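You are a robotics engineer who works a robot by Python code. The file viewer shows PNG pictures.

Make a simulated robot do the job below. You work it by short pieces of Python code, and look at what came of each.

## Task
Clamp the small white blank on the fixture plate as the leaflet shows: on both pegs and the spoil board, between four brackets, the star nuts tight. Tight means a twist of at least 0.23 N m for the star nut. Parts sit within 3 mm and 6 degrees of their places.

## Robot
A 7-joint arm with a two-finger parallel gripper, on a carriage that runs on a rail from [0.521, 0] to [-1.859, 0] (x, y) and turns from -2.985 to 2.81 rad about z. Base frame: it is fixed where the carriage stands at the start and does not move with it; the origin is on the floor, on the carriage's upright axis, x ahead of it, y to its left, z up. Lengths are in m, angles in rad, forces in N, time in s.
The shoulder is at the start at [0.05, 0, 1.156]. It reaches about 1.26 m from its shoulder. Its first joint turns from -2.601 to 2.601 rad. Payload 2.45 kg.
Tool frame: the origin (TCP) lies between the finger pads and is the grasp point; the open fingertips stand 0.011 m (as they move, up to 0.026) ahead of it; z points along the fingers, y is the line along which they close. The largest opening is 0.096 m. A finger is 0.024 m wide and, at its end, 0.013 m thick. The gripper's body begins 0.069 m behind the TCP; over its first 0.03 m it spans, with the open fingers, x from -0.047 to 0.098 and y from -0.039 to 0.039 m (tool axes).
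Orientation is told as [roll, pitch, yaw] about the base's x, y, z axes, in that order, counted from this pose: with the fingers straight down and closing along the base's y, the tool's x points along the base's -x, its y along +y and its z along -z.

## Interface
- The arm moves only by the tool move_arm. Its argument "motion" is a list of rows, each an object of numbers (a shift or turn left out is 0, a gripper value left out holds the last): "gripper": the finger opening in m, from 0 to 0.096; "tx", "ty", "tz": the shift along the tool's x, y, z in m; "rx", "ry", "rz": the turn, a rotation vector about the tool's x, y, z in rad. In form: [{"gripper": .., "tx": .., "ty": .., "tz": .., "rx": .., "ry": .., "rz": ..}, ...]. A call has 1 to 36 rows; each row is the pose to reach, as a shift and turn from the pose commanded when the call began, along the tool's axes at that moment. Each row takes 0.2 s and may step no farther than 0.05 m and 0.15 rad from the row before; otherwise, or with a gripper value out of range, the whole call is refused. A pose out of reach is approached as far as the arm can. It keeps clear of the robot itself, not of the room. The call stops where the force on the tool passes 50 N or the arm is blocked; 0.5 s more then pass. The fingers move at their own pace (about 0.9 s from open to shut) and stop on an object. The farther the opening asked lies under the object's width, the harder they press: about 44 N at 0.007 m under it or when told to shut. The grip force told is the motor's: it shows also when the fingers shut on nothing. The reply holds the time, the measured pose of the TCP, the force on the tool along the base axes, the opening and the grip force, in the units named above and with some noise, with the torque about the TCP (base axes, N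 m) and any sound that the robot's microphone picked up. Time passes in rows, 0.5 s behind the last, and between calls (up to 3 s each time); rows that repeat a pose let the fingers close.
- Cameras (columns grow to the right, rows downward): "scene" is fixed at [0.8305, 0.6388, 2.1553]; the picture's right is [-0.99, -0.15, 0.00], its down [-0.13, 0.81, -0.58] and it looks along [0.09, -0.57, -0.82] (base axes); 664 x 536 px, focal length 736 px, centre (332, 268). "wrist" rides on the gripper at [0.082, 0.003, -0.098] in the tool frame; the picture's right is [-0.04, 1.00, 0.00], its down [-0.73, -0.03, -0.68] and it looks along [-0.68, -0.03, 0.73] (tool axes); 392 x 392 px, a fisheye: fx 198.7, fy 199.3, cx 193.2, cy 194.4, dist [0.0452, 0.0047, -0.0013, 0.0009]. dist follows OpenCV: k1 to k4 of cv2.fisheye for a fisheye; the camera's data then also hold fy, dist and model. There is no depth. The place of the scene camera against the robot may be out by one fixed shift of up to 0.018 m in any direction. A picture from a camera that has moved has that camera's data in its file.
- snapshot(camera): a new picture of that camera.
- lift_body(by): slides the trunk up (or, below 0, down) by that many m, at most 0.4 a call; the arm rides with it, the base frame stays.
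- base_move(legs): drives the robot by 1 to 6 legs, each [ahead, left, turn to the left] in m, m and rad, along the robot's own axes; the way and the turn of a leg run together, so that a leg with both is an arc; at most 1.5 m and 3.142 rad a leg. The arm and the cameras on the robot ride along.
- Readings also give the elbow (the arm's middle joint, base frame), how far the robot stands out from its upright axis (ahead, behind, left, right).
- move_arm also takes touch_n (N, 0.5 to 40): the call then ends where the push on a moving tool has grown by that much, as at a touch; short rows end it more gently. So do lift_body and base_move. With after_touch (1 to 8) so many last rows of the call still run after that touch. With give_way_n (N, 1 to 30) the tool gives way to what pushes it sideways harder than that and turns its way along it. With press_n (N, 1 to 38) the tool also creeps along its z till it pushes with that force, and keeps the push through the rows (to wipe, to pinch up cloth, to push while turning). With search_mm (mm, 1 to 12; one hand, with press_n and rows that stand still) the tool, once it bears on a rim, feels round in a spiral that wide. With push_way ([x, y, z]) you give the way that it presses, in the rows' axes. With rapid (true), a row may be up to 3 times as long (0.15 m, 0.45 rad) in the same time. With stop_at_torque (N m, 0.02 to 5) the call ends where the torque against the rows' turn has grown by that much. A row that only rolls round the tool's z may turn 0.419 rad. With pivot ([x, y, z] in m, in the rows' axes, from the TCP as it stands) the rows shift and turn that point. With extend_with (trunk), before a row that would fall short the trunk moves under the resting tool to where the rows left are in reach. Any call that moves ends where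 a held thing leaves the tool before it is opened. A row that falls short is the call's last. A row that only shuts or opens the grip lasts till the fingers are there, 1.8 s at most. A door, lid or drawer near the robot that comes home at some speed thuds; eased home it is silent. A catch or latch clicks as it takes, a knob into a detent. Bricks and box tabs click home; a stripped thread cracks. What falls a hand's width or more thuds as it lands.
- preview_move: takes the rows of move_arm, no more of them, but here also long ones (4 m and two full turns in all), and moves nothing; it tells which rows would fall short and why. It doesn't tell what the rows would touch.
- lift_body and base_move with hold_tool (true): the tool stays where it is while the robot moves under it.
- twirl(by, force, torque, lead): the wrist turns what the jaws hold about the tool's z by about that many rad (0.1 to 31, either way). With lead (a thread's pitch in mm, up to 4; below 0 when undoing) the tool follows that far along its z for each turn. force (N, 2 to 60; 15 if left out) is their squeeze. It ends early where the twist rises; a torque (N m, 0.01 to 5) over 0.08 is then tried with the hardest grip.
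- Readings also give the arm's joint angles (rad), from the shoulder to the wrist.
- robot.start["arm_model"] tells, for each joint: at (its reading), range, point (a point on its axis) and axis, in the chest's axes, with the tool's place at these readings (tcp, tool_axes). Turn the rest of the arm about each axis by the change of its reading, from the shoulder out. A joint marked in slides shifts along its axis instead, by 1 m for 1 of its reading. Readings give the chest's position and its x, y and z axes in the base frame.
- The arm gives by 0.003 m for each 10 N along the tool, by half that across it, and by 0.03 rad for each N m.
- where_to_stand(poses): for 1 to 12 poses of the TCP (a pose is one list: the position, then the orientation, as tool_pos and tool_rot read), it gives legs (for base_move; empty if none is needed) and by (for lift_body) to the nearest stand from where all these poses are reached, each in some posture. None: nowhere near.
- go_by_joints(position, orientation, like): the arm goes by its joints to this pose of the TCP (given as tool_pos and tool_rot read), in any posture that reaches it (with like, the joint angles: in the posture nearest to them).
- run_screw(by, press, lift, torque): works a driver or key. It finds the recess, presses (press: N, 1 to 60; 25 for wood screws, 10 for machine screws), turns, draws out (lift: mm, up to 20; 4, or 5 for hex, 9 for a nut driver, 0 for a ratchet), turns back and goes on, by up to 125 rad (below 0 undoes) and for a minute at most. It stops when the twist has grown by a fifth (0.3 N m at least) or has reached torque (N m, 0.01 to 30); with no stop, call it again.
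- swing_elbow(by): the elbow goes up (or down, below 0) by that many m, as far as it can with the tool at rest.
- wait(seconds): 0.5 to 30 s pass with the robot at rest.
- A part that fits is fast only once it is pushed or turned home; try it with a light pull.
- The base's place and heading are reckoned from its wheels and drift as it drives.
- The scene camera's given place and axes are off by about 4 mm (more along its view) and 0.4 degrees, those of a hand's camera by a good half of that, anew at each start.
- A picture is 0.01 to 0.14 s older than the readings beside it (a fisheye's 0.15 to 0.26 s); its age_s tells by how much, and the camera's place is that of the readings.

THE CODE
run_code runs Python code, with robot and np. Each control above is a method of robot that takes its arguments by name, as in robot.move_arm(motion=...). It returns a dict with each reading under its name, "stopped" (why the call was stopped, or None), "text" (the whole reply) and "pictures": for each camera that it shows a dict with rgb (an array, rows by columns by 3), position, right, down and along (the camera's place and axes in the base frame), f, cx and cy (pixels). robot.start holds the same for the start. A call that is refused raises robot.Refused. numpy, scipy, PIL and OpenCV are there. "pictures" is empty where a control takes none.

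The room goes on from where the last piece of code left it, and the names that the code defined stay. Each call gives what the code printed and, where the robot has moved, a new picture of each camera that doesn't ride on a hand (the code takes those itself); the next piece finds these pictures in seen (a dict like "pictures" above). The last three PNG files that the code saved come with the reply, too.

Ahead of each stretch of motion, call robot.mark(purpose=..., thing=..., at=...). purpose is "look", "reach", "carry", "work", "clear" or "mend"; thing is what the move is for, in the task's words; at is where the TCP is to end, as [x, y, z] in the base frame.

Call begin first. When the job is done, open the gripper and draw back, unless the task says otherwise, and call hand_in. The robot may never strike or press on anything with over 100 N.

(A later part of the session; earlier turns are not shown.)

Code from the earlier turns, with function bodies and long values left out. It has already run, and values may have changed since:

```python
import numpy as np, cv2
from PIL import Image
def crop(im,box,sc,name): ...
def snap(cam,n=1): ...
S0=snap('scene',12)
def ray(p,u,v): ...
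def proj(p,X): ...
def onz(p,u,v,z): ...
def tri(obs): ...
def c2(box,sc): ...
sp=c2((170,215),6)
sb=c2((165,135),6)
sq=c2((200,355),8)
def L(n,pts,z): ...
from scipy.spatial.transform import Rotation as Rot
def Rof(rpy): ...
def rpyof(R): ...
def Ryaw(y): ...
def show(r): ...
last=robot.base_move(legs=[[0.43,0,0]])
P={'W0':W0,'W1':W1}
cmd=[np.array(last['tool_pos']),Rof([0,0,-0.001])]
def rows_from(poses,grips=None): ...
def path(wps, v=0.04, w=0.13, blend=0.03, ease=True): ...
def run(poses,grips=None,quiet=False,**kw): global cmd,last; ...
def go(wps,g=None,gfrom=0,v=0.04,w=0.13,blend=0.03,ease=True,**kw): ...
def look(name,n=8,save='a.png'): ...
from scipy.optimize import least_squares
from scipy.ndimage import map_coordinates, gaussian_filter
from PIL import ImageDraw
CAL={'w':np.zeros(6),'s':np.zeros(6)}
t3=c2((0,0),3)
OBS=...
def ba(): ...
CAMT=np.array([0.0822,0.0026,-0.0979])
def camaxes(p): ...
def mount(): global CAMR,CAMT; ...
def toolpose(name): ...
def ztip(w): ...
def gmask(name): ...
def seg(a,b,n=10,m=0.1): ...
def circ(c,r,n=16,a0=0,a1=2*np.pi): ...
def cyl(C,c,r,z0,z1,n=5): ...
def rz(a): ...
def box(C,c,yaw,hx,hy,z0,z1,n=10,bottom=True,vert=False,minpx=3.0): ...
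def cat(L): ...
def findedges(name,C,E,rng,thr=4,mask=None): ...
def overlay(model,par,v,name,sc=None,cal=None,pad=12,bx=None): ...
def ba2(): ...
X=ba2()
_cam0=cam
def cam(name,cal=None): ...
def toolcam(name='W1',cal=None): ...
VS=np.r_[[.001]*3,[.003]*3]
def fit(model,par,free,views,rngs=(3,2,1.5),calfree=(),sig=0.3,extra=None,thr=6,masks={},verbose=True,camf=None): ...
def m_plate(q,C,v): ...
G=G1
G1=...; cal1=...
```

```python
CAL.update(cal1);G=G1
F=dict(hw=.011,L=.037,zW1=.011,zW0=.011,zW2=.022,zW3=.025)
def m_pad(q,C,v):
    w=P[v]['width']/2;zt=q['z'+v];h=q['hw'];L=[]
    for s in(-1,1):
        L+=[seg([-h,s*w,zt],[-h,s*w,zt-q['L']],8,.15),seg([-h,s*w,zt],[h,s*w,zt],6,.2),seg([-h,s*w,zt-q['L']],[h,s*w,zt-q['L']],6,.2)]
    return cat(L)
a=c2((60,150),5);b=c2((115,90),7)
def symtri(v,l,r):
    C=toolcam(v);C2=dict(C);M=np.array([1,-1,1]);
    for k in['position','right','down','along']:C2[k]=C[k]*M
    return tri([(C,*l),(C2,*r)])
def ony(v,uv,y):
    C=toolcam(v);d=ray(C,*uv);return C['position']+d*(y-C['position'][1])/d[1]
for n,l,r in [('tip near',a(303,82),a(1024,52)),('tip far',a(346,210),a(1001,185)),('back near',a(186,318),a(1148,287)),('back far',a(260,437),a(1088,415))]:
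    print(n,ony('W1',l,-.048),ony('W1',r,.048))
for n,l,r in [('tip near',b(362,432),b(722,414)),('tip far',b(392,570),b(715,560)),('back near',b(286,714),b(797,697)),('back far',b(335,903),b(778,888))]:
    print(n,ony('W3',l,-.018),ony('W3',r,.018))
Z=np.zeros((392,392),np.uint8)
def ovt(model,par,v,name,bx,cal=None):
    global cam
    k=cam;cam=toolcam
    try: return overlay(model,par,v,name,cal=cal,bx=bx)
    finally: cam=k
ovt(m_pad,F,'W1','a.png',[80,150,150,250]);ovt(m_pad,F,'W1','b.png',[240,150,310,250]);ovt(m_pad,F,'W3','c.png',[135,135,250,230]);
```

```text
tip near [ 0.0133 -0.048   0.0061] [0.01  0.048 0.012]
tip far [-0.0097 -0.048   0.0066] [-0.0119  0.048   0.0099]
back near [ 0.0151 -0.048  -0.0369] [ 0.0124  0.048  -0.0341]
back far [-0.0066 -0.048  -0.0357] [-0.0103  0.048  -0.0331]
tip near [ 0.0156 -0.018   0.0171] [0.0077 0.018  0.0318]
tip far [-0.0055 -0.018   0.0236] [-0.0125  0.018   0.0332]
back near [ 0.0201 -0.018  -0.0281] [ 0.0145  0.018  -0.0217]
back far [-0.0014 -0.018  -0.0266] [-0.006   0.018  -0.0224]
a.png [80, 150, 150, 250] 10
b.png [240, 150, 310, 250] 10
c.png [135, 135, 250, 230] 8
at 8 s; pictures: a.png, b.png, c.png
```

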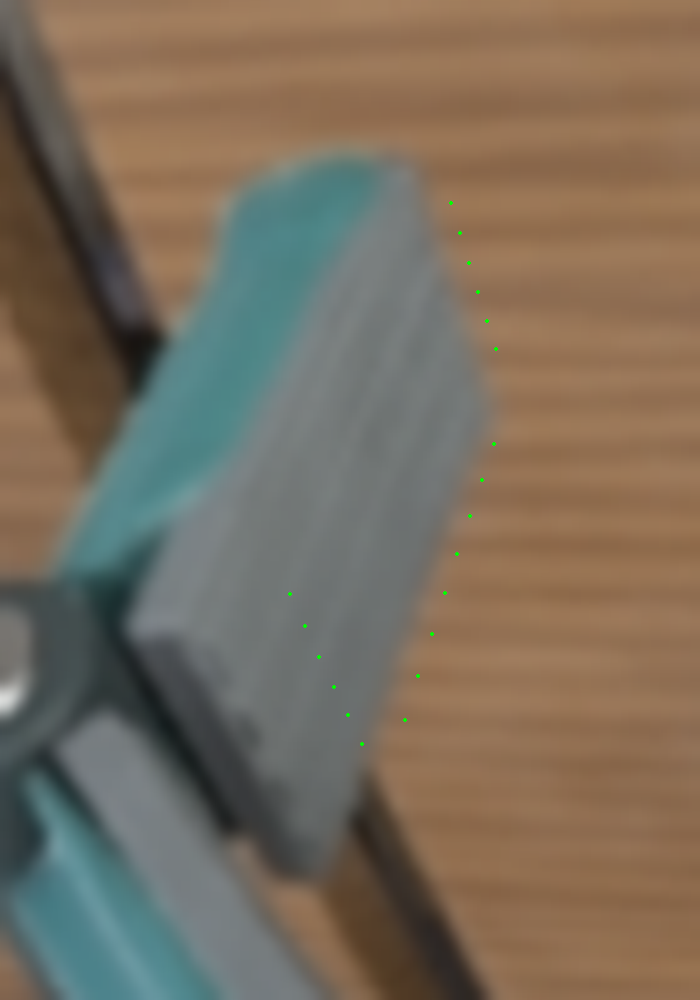

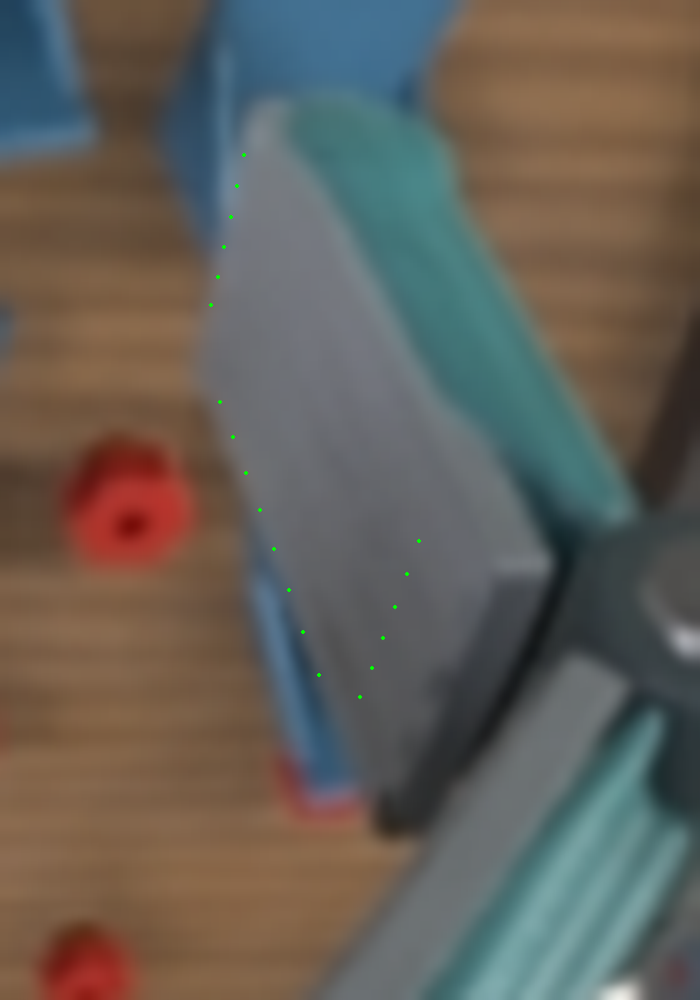

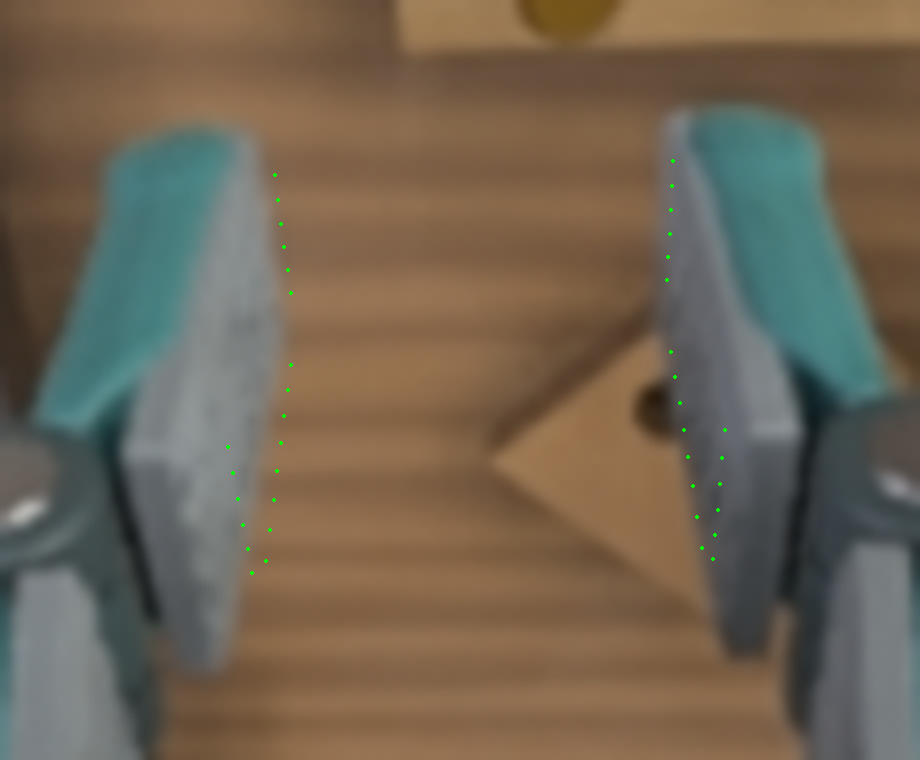

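```python
SYM=[('W1',a(83,333),a(1258,298)),('W3',b(137,740),b(952,717)),('W2',t3(336,602),t3(821,585)),('W1',a(346,210),a(1001,185)),('W1',a(186,318),a(1148,287)),('W3',b(392,570),b(715,560)),('W3',b(286,714),b(797,697)),('W3',b(362,432),b(722,414))]
def symres(cal):
    C=toolcam('W1',cal);C2=dict(C);M=np.array([1,-1,1])
    for k in['position','right','down','along']:C2[k]=C[k]*M
    r=[]
    for v,l,rr in SYM:
        X=tri([(C,*l),(C2,*rr)])[0];r+=[proj(C,X)-l]
    return np.concatenate(r)
print(symres(CAL))
# rebuild the camera's place from the hand's reading
def rebuild(name):
    p=P[name]
    if 'raw' not in p: p['raw']={k:p[k].copy() for k in['position','right','down','along']}
    Rc=camaxes(p['raw'])@CAMR.T;tc=p['raw']['position']-Rc@CAMT
    R=Rot.from_matrix([Rc,p['tool'][1]]).mean().as_matrix();t=.3*tc+.7*p['tool'][0]
    p['position']=t+R@CAMT;p['right'],p['down'],p['along']=(R@CAMR).T
for k in['W0','W1','W2','W3']: rebuild(k)
G.update(p1x=1.010,p1y=.0168,p2x=1.010,p2y=.0654,ptop=.889,pr=.005)
def m_pegs(q,C,v):
    L=[]
    for k in'12':
        c=np.array([q[f'p{k}x'],q[f'p{k}y'],q['ptop']]);d=c-C['position'];an=np.arctan2(d[1],d[0])
        L+=[cyl(C,c,q['pr'],q['rz']+.008,q['ptop']-.003,5),circ(c,q['pr']-.0005,6,an-1,an+1),circ([c[0],c[1],q['rz']],q['pr'],3,an+np.pi-.4,an+np.pi+.4)]
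    return cat(L)
PL=dict(px=.01,py=.01,pa=.02,pz=.01,T=.01,hr=.002,sd=.005,sr=.002,rx=.01,ry=.01,ra=.03,rz=.01)
G.update(ph=.13,hd=.015,rhx=.02,rhy=.045)
G,cal1=fit(m_plate,G,PL,['S0','W1','W2','W3'],rngs=(3,2,1.5),calfree=['w','s','W1','W2','W3'],extra=lambda q,c:symres(c)/.2)
CAL.update(cal1);print(symres(CAL),toolcam()['position'])
G,_=fit(m_pegs,G,dict(p1x=.01,p1y=.01,p2x=.01,p2y=.01,ptop=.01,pr=.002),['S0','W2','W3'])
overlay(m_pegs,G,'W3','a.png');overlay(m_pegs,G,'S0','b.png');
```

```text
[-0.0009 -0.0629 -0.0009  0.2186 -0.0218 -0.288  -0.0476 -0.367  -0.0136
 -0.2535  0.0016  0.0833 -0.0011 -0.028  -0.0373 -0.3199]
{'S0': (115, 0.13, 12), 'W1': (86, 0.1, 2), 'W2': (66, 0.12, 3), 'W3': (100, 0.13, 4)}
px=1.1213(0.0020)  py=-0.1999(0.0020)  pa=-0.0010(0.0020)  pz=0.8676(0.0020)  T=0.8484(0.0020)  hr=0.0056(0.0001)  sd=0.0797(0.0002)  sr=0.0038(0.0001)  rx=1.0110(0.0020)  ry=0.0404(0.0020)  ra=-0.0006(0.0040)  rz=0.8638(0.0020)
  w [-0.0001  0.0002  0.0002  0.0004  0.0007  0.0019] [0.0019 0.0019 0.0019 0.0019 0.002  0.0011]
  s [ 0.0112  0.0044 -0.004  -0.0023 -0.0018  0.0038] [0.0043 0.005  0.0032 0.003  0.0026 0.0021]
  W1 [-0.      0.0008  0.0003  0.001   0.0016 -0.0018] [0.0008 0.0007 0.0009 0.002  0.0023 0.0019]
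  W2 [-0.0006 -0.0009 -0.0003  0.0002 -0.0008  0.0017] [0.0006 0.0006 0.0007 0.0018 0.0021 0.0018]
  W3 [ 0.0007  0.     -0.     -0.0026 -0.0006  0.0024] [0.0007 0.0006 0.0007 0.0018 0.0021 0.0018]
[-0.0006  0.0722 -0.004   0.2879 -0.0118 -0.1929 -0.032  -0.2894 -0.0052
 -0.1421  0.0015  0.1112  0.0005  0.0156 -0.0323 -0.2891] [ 0.082   0.0024 -0.0979]
{'S0': (37, 0.2, 4), 'W2': (7, 0.08, 0), 'W3': (38, 0.15, 3)}
p1x=1.0109(0.0001)  p1y=0.0162(0.0001)  p2x=1.0108(0.0001)  p2y=0.0644(0.0001)  ptop=0.8902(0.0003)  pr=0.0060(0.0001)
a.png [186, 105, 276, 151] 10
b.png [265, 355, 300, 413] 10
at 8 s; pictures: a.png, b.png
```

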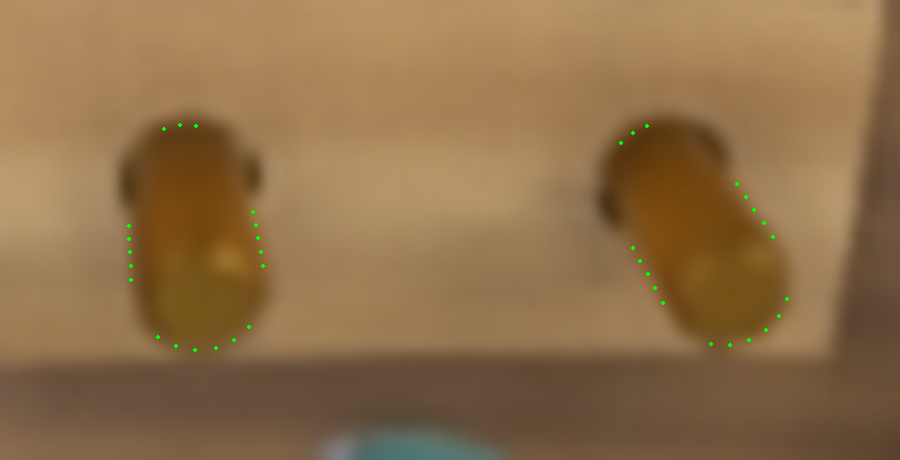

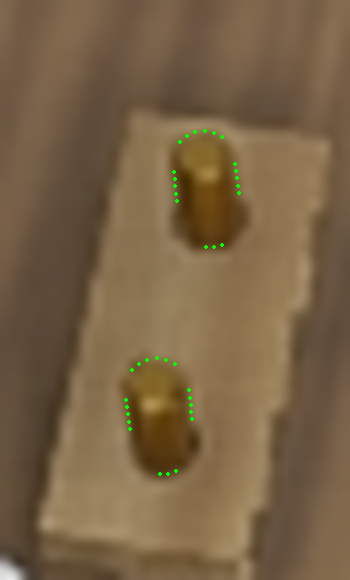

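```python
def truepose(v):
    t,R=toolpose(v);d=CAL.get(v,np.zeros(6));return t+d[:3],Rot.from_rotvec(d[3:]).as_matrix()@R
def locate(v,model=None,rebase=True,rngs=(4,2.5,1.5),masks={}):
    global cmd
    rebuild(v);_,c=fit(model or m_plate,G,{},[v],rngs=rngs,calfree=[v],masks=masks);CAL[v]=c[v]
    t,R=truepose(v);print(v,'hand at',t,rpyof(R),'minus cmd',t-cmd[0])
    if rebase: cmd[0]=t.copy()
def grip(w,n=1,**kw): return run([(cmd[0],cmd[1])]*n,[w]*n,**kw)
print(truepose('W3')[0],rpyof(truepose('W3')[1]),cmd[0])
cmd[0]=truepose('W3')[0];cmd[1]=Rof([-.004,0,-.001])
robot.mark(purpose='reach',thing='first peg',at=[G['p1x'],G['p1y'],0.900])
go([([G['p1x'],G['p1y'],.925],Ryaw(0)),([G['p1x'],G['p1y'],.900],Ryaw(0))],g=.028,v=.02,blend=.008)
look('W4');locate('W4')
overlay(m_pegs,G,'W4','b.png',bx=[140,110,290,220]);
```

```text
[1.0161 0.0061 0.9534] [-0.007  -0.0004 -0.001 ] [1.015 0.006 0.955]
{'clock': 9.2, 'tool_pos': [1.0113, 0.0152, 0.9009], 'tool_rot': [0.007, 0.003, -0.005], 'contact_force': [0.5, 0.0, 0.8], 'moment': [0.02, -0.01, 0.0], 'width': 0.0279, 'gripper_force': 0.0, 'stopped': None}
{"joints allow a turn about the tool's z of": [2.967, -2.967]}
W4 cam in tool [ 0.0828  0.0045 -0.0968] in cmd [ 0.0821  0.0032 -0.098 ]
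{'W4': (76, 0.11, 1)}

  W4 [-0.0003  0.0015  0.0006 -0.0011 -0.0013  0.0019] [0.0001 0.0001 0.0002 0.0013 0.0016 0.0007]
W4 hand at [1.0109 0.0172 0.9013] [ 0.0044  0.0011 -0.002 ] minus cmd [-0.      0.001   0.0013]
b.png [140, 110, 290, 220] 6
at 9 s; pictures: scene, a.png, b.png
```

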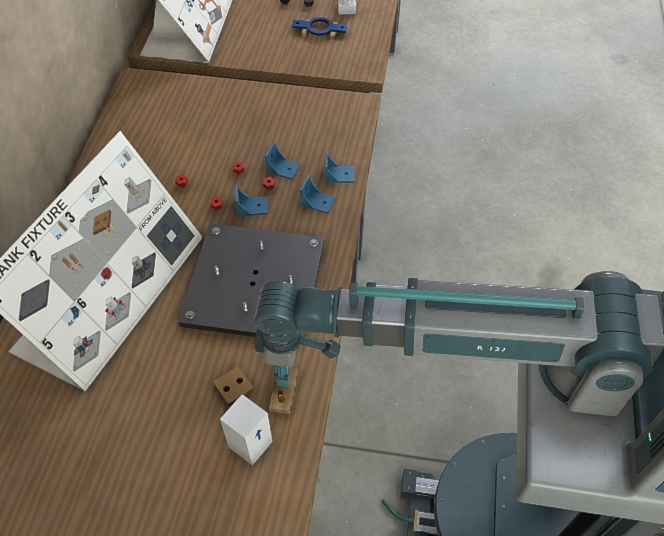

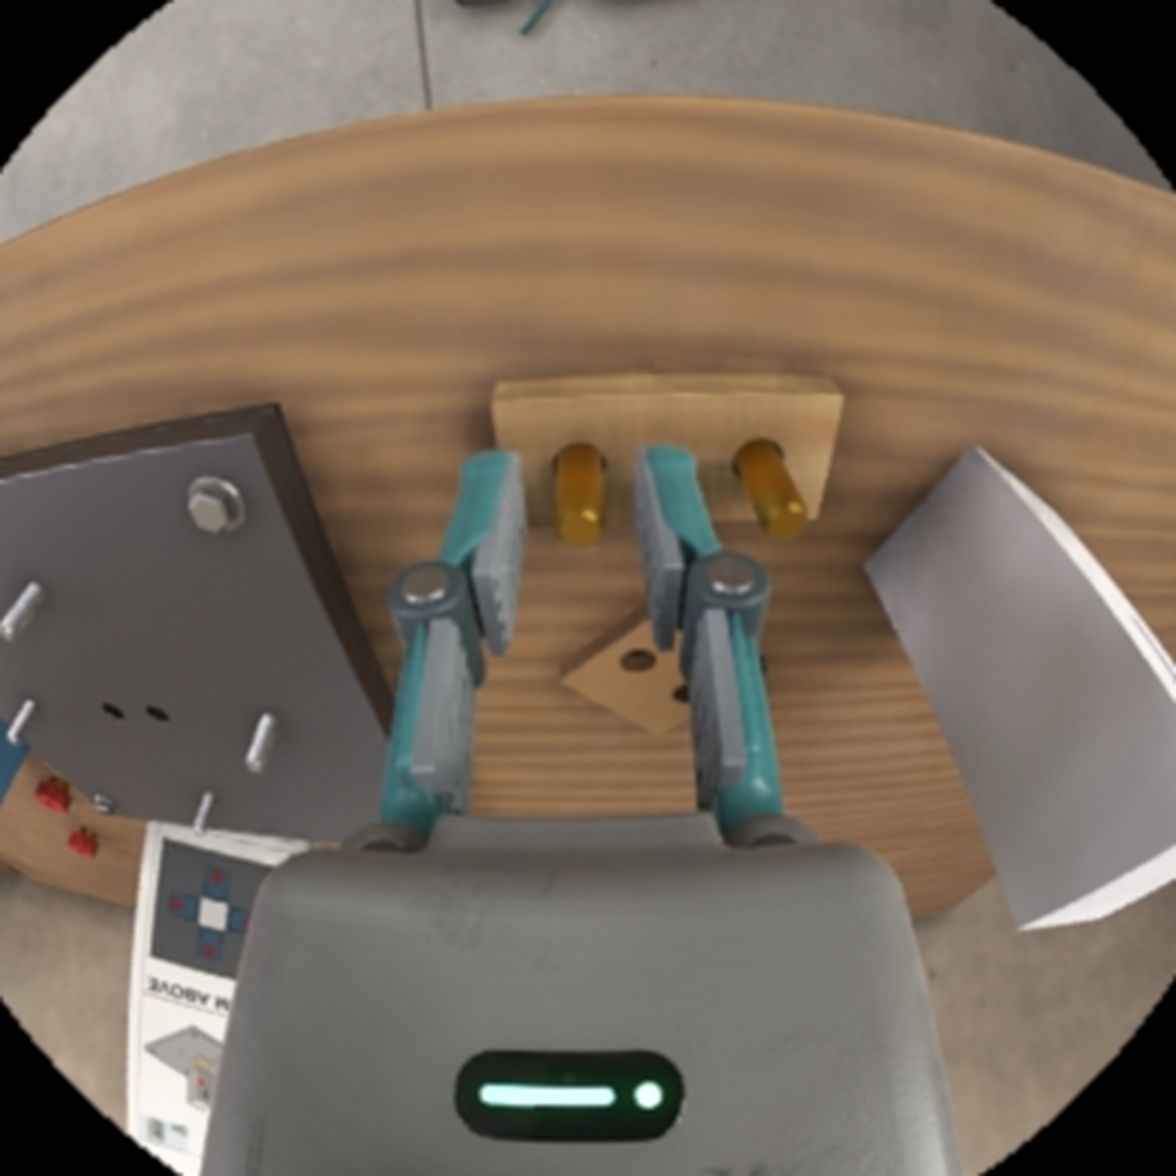

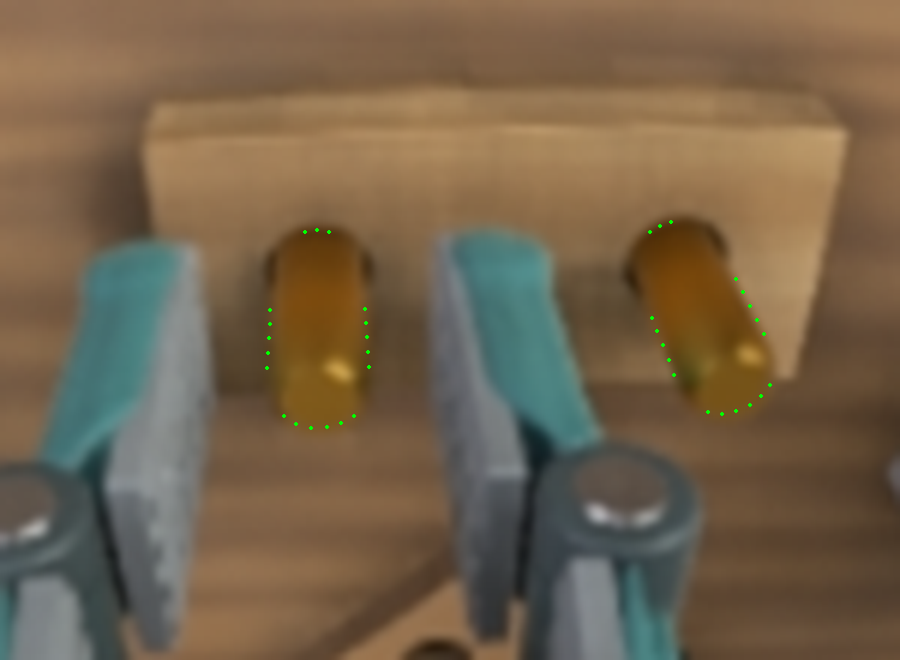

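```python
cmd[1]=Rof([.003,.001,-.002])
run([(np.array([G['p1x'],G['p1y']+.0002,.9005]),Ryaw(0))],[0.0],quiet=True)
if last['gripper_force']<30: grip(0.0)
show(last)
look('W5',save=None);locate('W5')
def hole(s): return np.array([G['px'],G['py'],G['pz']])+rz(G['pa'])@[0,s*.015,0]
h=hole(-1)
if 0.007<last['width']<0.014:
    robot.mark(purpose='carry',thing='first peg',at=[h[0],h[1],0.90])
    p=cmd[0].copy()
    ps=path([([p[0],p[1],.925],Ryaw(0))],v=.012,ease=False)
    k=[cmd[0],cmd[1]];cmd=[ps[-1][0],ps[-1][1]]
    ps+=path([([p[0],p[1],.975],Ryaw(0)),([h[0],h[1],.97],Ryaw(0)),([h[0],h[1],.927],Ryaw(0))],blend=.03);cmd=k
    run(ps);look('W6');locate('W6')
    overlay(m_plate,G,'W6','b.png',bx=[150,110,250,210]);
```

```text
{'clock': 10.1, 'tool_pos': [1.011, 0.0147, 0.9004], 'tool_rot': [-0.004, 0.002, 0.004], 'contact_force': [-0.4, -0.3, -0.2], 'moment': [-0.02, 0.02, -0.03], 'width': 0.0121, 'gripper_force': 43.2, 'stopped': None}
{"joints allow a turn about the tool's z of": [2.967, -2.967]}
W5 cam in tool [ 0.0813  0.0033 -0.0972] in cmd [ 0.081   0.0017 -0.0972]
{'W5': (80, 0.18, 3)}

  W5 [-0.0004  0.0016 -0.0014  0.0024 -0.0013  0.0023] [0.0001 0.0001 0.0002 0.0012 0.0016 0.0007]
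W5 hand at [1.011  0.0165 0.8989] [-0.0026 -0.0006  0.0063] minus cmd [ 0.      0.     -0.0016]
{'clock': 12.3, 'tool_pos': [1.0731, -0.1189, 0.9723], 'tool_rot': [0.003, 0.001, 0.004], 'contact_force': [-0.2, 0.4, -0.4], 'moment': [0.01, 0.0, 0.01], 'width': 0.0, 'gripper_force': 35.2, 'stopped': 'stopped in row 9: the held thing left the tool; the commanded pose is now the measured one'}
{"joints allow a turn about the tool's z of": [3.142, -2.793], 'stopped in row 9': 'the held thing left the tool; the commanded pose is now the measured one'}
W6 cam in tool [ 0.0815  0.0013 -0.0984] in cmd [ 0.0814  0.0007 -0.0985]
{'W6': (89, 0.13, 3)}

  W6 [ 0.      0.0018 -0.0006 -0.004  -0.0024  0.0009] [0.0002 0.0002 0.0001 0.001  0.0015 0.0005]
W6 hand at [ 1.0734 -0.1176  0.9718] [-0.0038 -0.0009  0.006 ] minus cmd [ 0.0003  0.0013 -0.0005]
b.png [150, 110, 250, 210] 10
at 13 s; pictures: scene, a.png, b.png
```

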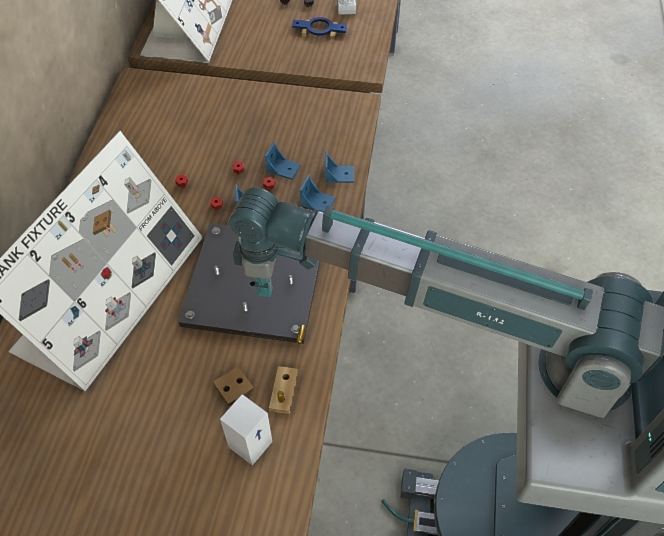

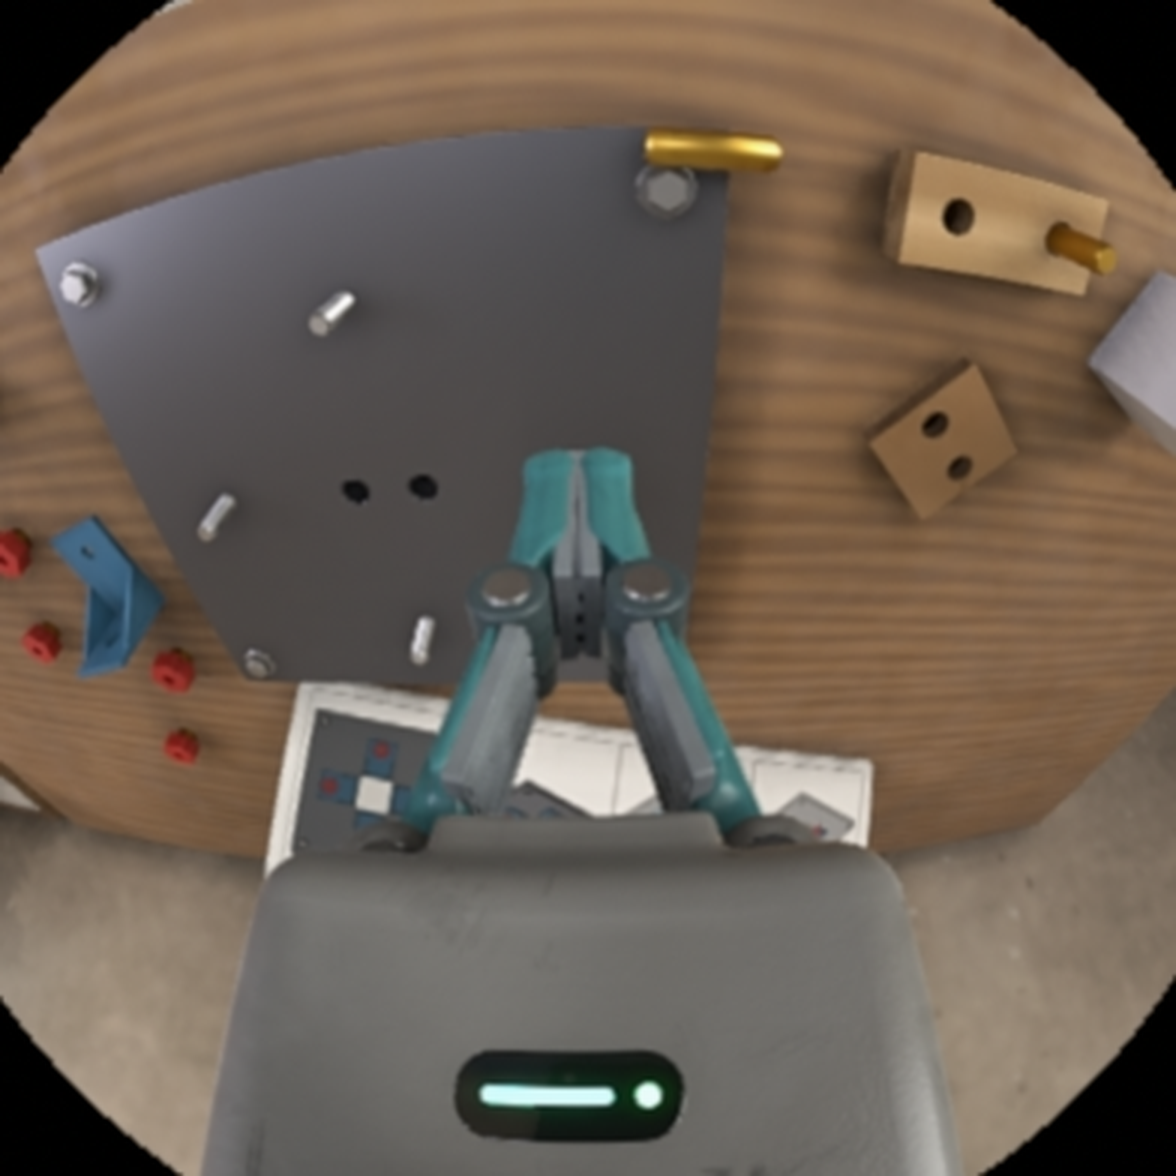

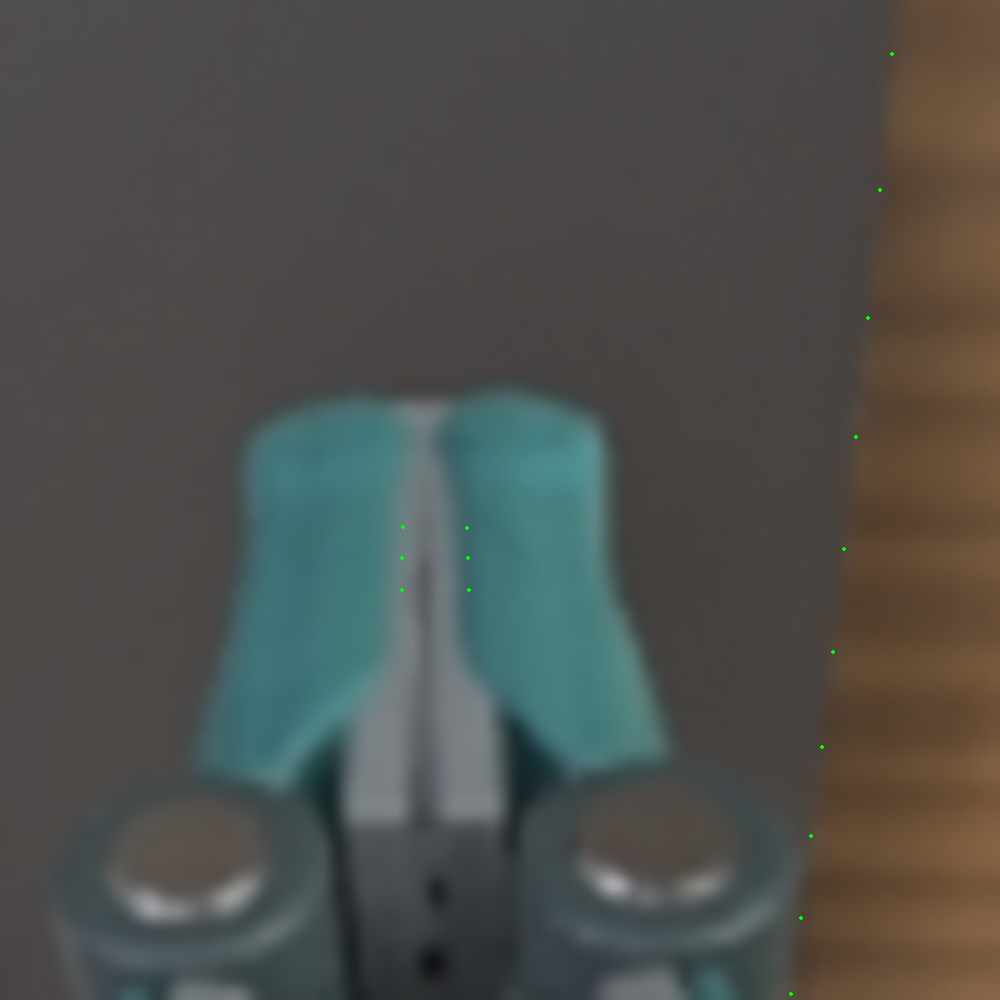

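```python
print(last['text'])
crop(P['W5']['rgb'],(140,120,250,230),9,'a.png')
look('W7',save=None);locate('W7');P['S7']=snap('scene',8)
crop(P['W7']['rgb'],(190,15,300,105),9,'b.png')
crop(P['S7']['rgb'],(270,305,330,365),14,'c.png')
```

```text
clock: 12.3
tool_pos: [1.0731, -0.1189, 0.9723]
tool_rot: [0.003, 0.001, 0.004]
contact_force: [-0.2, 0.4, -0.4]
moment: [0.01, 0.0, 0.01]
width: 0.0
gripper_force: 35.2
joint angles: [0.194, 1.625, 0.084, 0.063, 0.0, -1.628, -0.202]
elbow: [0.9776, -0.1016, 1.186]
joints allow a turn about the tool's z of: [3.142, -2.793]
trunk travel left (down, up): [-0.661, 0.049]
robot x, y, heading: [0.4286, -0.0031, -0.001]
stands out: [0.691, 2.5, 0.295, 0.218]
chest position: [0.4297, -0.0002, 1.1562]
chest axes: [[1.0, -0.0032, 0.0], [0.0032, 1.0, 0.0], [0.0, 0.0, 1.0]]
stopped in row 9: the held thing left the tool; the commanded pose is now the measured one
W7 cam in tool [ 0.0815  0.0013 -0.0984] in cmd [ 0.0817 -0.0006 -0.099 ]
{'W7': (89, 0.13, 4)}

  W7 [ 0.0001  0.0017 -0.0006 -0.0034 -0.0023  0.0011] [0.0002 0.0002 0.0001 0.001  0.0015 0.0005]
W7 hand at [ 1.0734 -0.1177  0.9718] [-0.0032 -0.0007  0.0062] minus cmd [ 0.     -0.0001  0.    ]
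at 13 s; pictures: a.png, b.png, c.png
```

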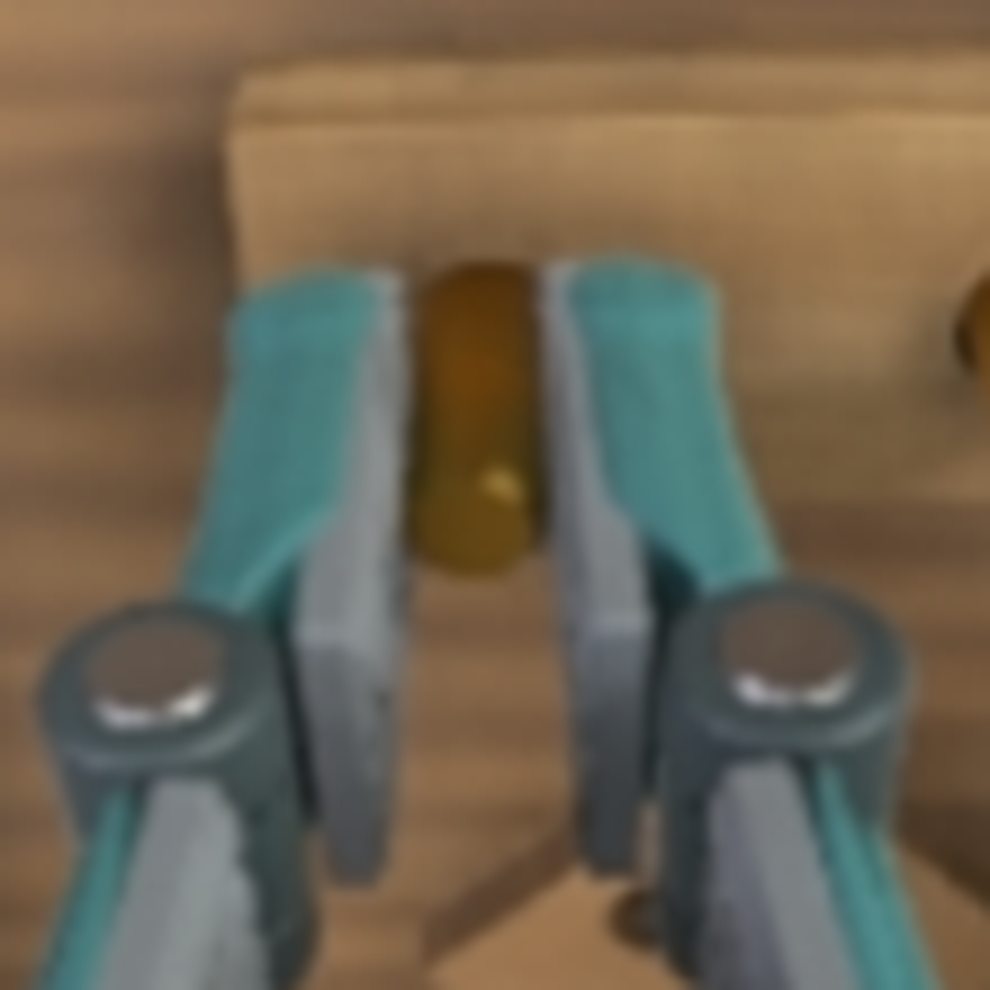

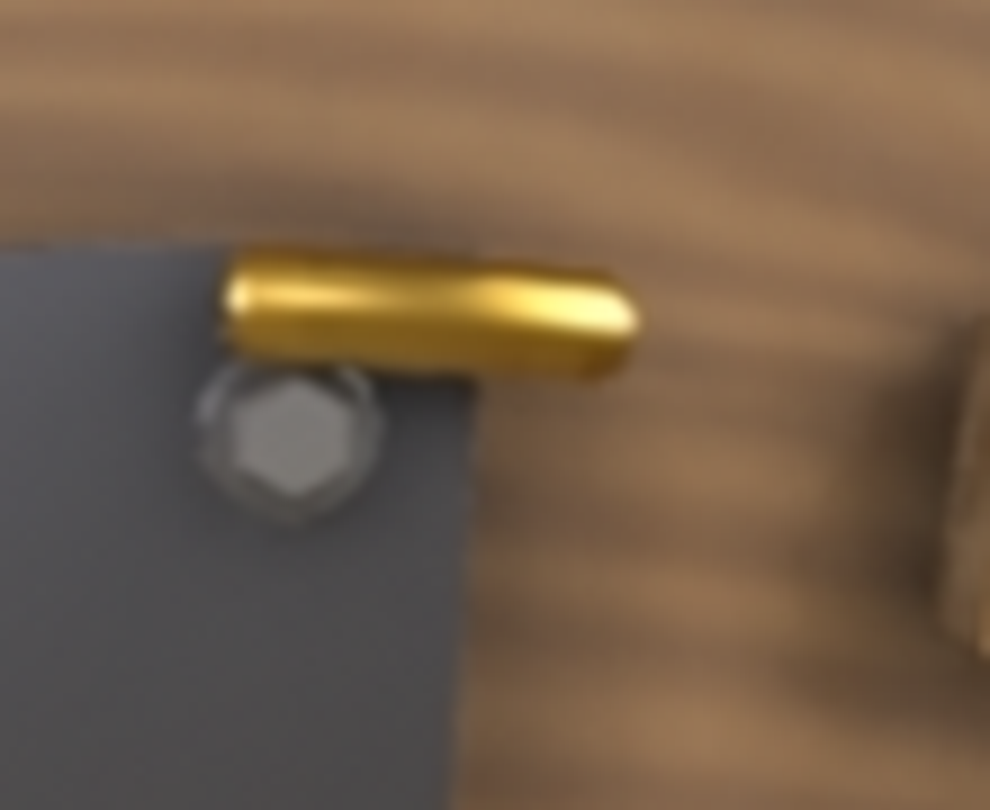

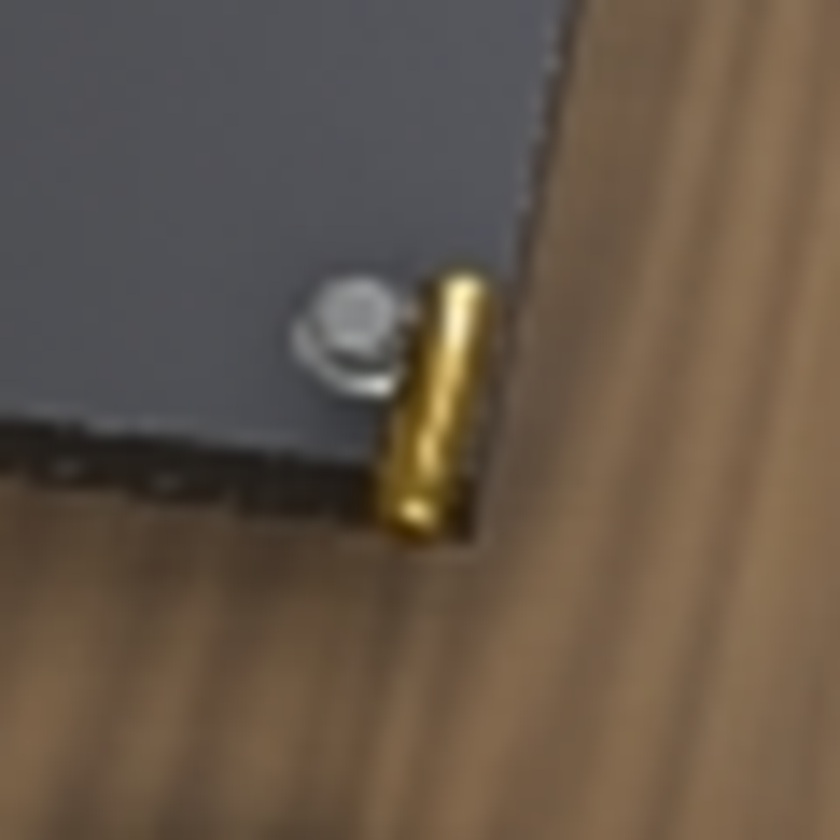

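```python
def rod(C,c,ax,L,r,c0=.001,c1=.001,n=8,k0=1.,k1=1.,srange=(0.1,0.9),ends=(1,1)):
    # silhouette of a chamfered rod: centre c, unit axis ax
    c=np.array(c,float);ax=np.array(ax,float)/np.linalg.norm(ax);d=c-C['position'];nn=np.cross(ax,d);D=np.linalg.norm(nn);nn/=D;m=np.cross(nn,ax)
    out=[]
    for s in(-1,1):
        o=s*r*nn*np.sqrt(max(0,1-(r/D)**2))-m*r*r/D
        out.append(seg(c+o+ax*L*(srange[0]-.5),c+o+ax*L*(srange[1]-.5),n,0))
    for s,ch,k,use in((-1,c0,k0,ends[0]),(1,c1,k1,ends[1])):
        e=c+s*ax*L/2;dv=e-C['position'];sg=-np.sign(dv@ax*s);cot=abs(dv@ax)/abs(dv@m)
        rr,ee=(r-ch,e) if cot<k else (r,e-s*ax*ch*k)
        a=np.linspace(-.7,.7,5)[:,None]
        out.append(np.c_[ee+rr*(sg*m*np.cos(a)+nn*np.sin(a)),-sg*m*np.sin(a)+nn*np.cos(a),np.full(5,float(use))])
    return cat(out)
Q=dict(x=.997,y=-.078,z=.8736,a=0.,e=0.,L=.04,r=.006,c=.001)
def m_ly(q,C,v): return rod(C,[q['x'],q['y'],q['z']],[-np.sin(q['a']),np.cos(q['a']),q['e']],q['L'],q['r'],q['c'],q['c'])
b7=c2((190,15),9);s7=c2((270,305),14)
A=tri([(cam('W7'),*b7(225,300)),(cam('S7'),*s7(462,290))]);B=tri([(cam('W7'),*b7(622,325)),(cam('S7'),*s7(412,520))]);print(A,B)
Q.update(x=(A[0][0]+B[0][0])/2,y=(A[0][1]+B[0][1])/2)
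Q,_=fit(m_ly,Q,dict(x=.01,y=.01,z=.01,a=.2,e=.1,L=.005,r=.001),['W7','S7'])
overlay(m_ly,Q,'W7','a.png',sc=14);overlay(m_ly,Q,'S7','b.png',sc=20)
H=dict(x=1.011,y=.016,r=.007)
H,_=fit(lambda q,C,v:cat([circ([q['x'],q['y'],G['rz']],q['r'])]),H,dict(x=.01,y=.01,r=.003),['W7'])
H=dict(x=1.009,y=-.088,r=.009)
H,_=fit(lambda q,C,v:cat([circ([q['x'],q['y'],G['pz']+.0015],q['r'],16,-2,2)]),H,dict(x=.01,y=.01,r=.003),['W7'])
crop(P['W7']['rgb'],(335,60,385,105),18,'c.png')
```

```text
(array([ 0.9972, -0.0967,  0.8733]), [array([0. , 0.1]), array([0., 0.])]) (array([ 0.9975, -0.057 ,  0.8758]), [array([-0. , -0.2]), array([-0.1, -0. ])])
{'W7': (24, 0.2, 1), 'S7': (25, 0.21, 3)}
x=0.9992(0.0001)  y=-0.0769(0.0001)  z=0.8766(0.0004)  a=0.0387(0.0089)  e=0.1362(0.0265)  L=0.0389(0.0002)  r=0.0045(0.0001)
a.png [203, 33, 271, 68] 14
b.png [284, 312, 315, 353] 20
{'W7': (16, 0.08, 0)}
x=1.0111(0.0001)  y=0.0166(0.0001)  r=0.0066(0.0001)
{'W7': (15, 0.24, 3)}
x=1.0100(0.0002)  y=-0.0878(0.0001)  r=0.0078(0.0001)
at 13 s; pictures: a.png, b.png, c.png
```

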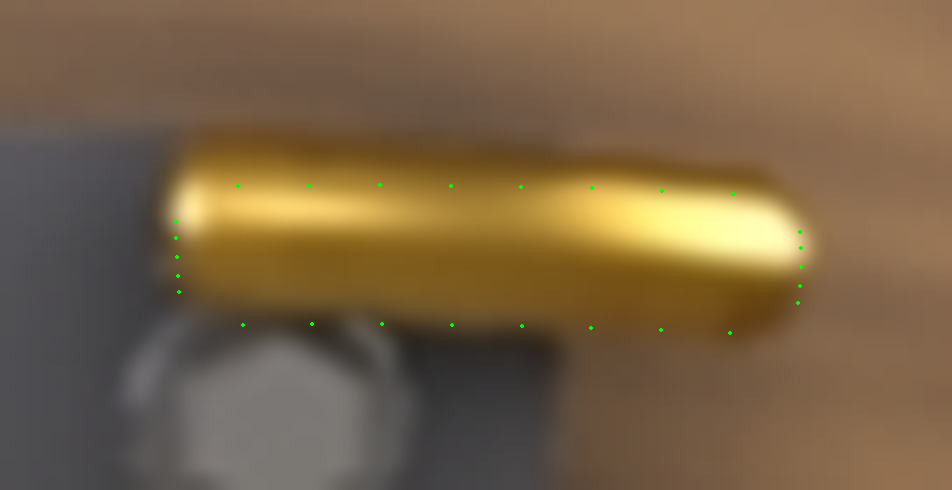

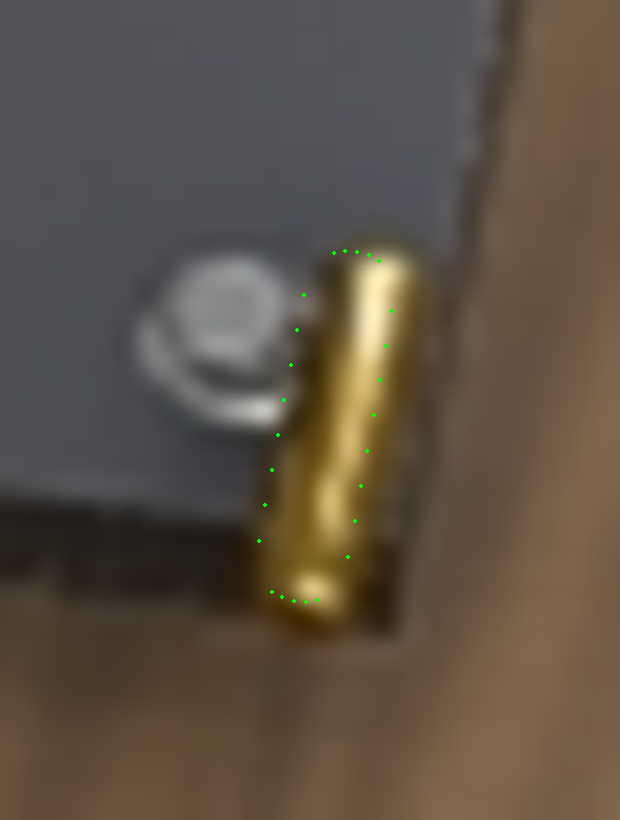

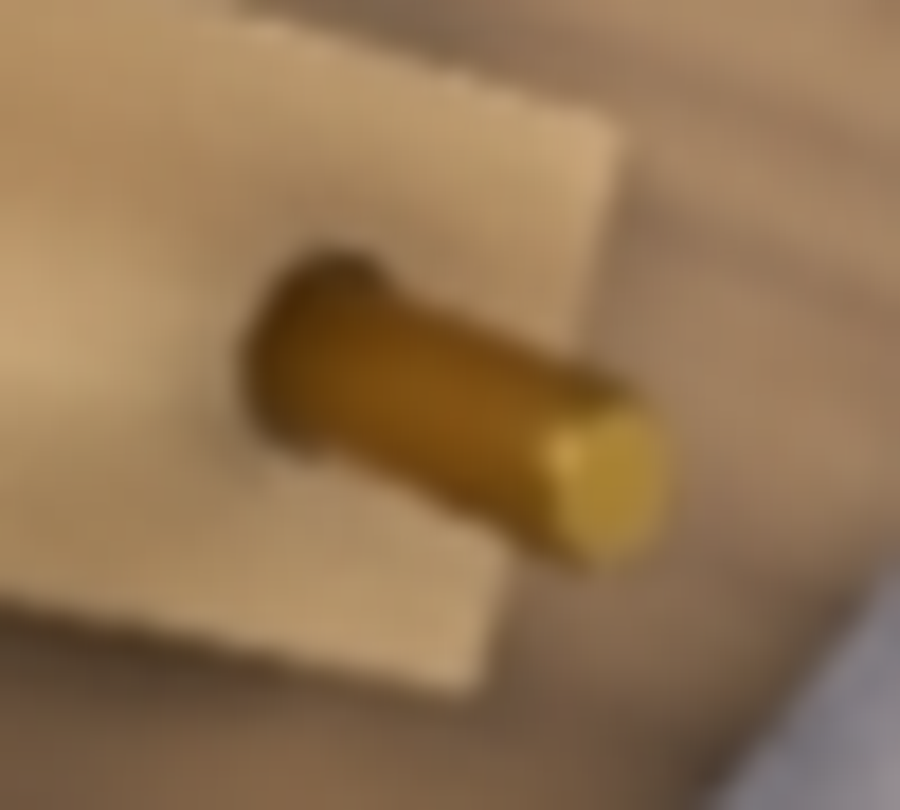

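```python
def chroma(name,kind='sat'):
    im=P[name]['rgb'].astype(float);R_,G_,B_=im[...,0],im[...,1],im[...,2]
    if kind=='sat': f=200*(R_-B_)/(R_+B_+25)
    elif kind=='red': f=200*(R_-G_)/(R_+G_+25)
    elif kind=='blue': f=200*(B_-R_)/(R_+B_+25)
    return f
from scipy.ndimage import spline_filter
def usefeat(names,kind=None):
    for n in names:
        if kind: f=spline_filter(chroma(n,kind));P[n]['_sp']=[f,f*0,f*0]
        else: P[n].pop('_sp',None)
usefeat(['W7','S7'],'sat')
Q=dict(x=.9973,y=-.077,z=G['pz']+.006,a=0.,e=0.,L=.04,r=.006,c=.0015)
Q,_=fit(m_ly,Q,dict(x=.01,y=.01,z=.001,a=.2,L=.002,r=.001),['W7','S7'],rngs=(2,1.5))
overlay(m_ly,Q,'W7','c.png',sc=14)
def Rx(a): return Rot.from_rotvec([a,0,0]).as_matrix()
def Ry(a): return Rot.from_rotvec([0,a,0]).as_matrix()
th=np.radians(35)
Rp=rz(Q['a'])@Rx(-th)@Ryaw(-np.pi/2);print(Rp)
E=np.array([Q['x'],-.0712,.8712]);pp=E-Rp[:,2]*.0255
Ri=Rx(np.pi/2-th)@Ryaw(-np.pi/2)
print(robot.preview_move(motion=rows_from([(pp+[0,0,.035],Rp),(pp,Rp),(pp+[0,0,.05],Rp),(hole(-1)+[0,-.02,.06],Ri),(hole(-1)+[0,-.02,.025],Ri)]))['text'])
robot.mark(purpose='mend',thing='fallen peg',at=pp.tolist())
go([(pp+[0,0,.035],Rp)],g=.03,w=.14)
look('W8');locate('W8');P['S8']=snap('scene',8)
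overlay(m_ly,Q,'W8','b.png',bx=[140,80,250,200]);
```

```text
{'W7': (25, 0.17, 5), 'S7': (24, 0.34, 3)}
x=0.9978(0.0001)  y=-0.0771(0.0001)  z=0.8743(0.0004)  a=-0.0141(0.0069)  L=0.0405(0.0002)  r=0.0057(0.0001)
c.png [201, 30, 271, 68] 14
[[ 0.0115  0.9999 -0.0081]
 [ 0.8191 -0.0141 -0.5735]
 [-0.5736 -0.     -0.8192]]
every row is in reach
{'clock': 16.1, 'tool_pos': [0.9969, -0.0588, 0.9279], 'tool_rot': [-0.002, -0.611, -1.581], 'contact_force': [-0.2, -0.4, 0.3], 'moment': [0.03, 0.04, 0.01], 'width': 0.0298, 'gripper_force': 0.0, 'stopped': None}
{"joints allow a turn about the tool's z of": [1.222, -4.712]}
W8 cam in tool [ 0.0821  0.0039 -0.0981] in cmd [ 0.0799  0.0025 -0.0974]
{'W8': (95, 0.16, 2)}

  W8 [ 0.0013  0.0016 -0.001  -0.002  -0.0018  0.0048] [0.0001 0.0002 0.0002 0.0011 0.001  0.0005]
W8 hand at [ 0.9986 -0.0572  0.9269] [-0.0004 -0.6118 -1.5765] minus cmd [ 0.0006 -0.0006 -0.0002]
b.png [140, 80, 250, 200] 8
at 16 s; pictures: scene, c.png, a.png, b.png
```

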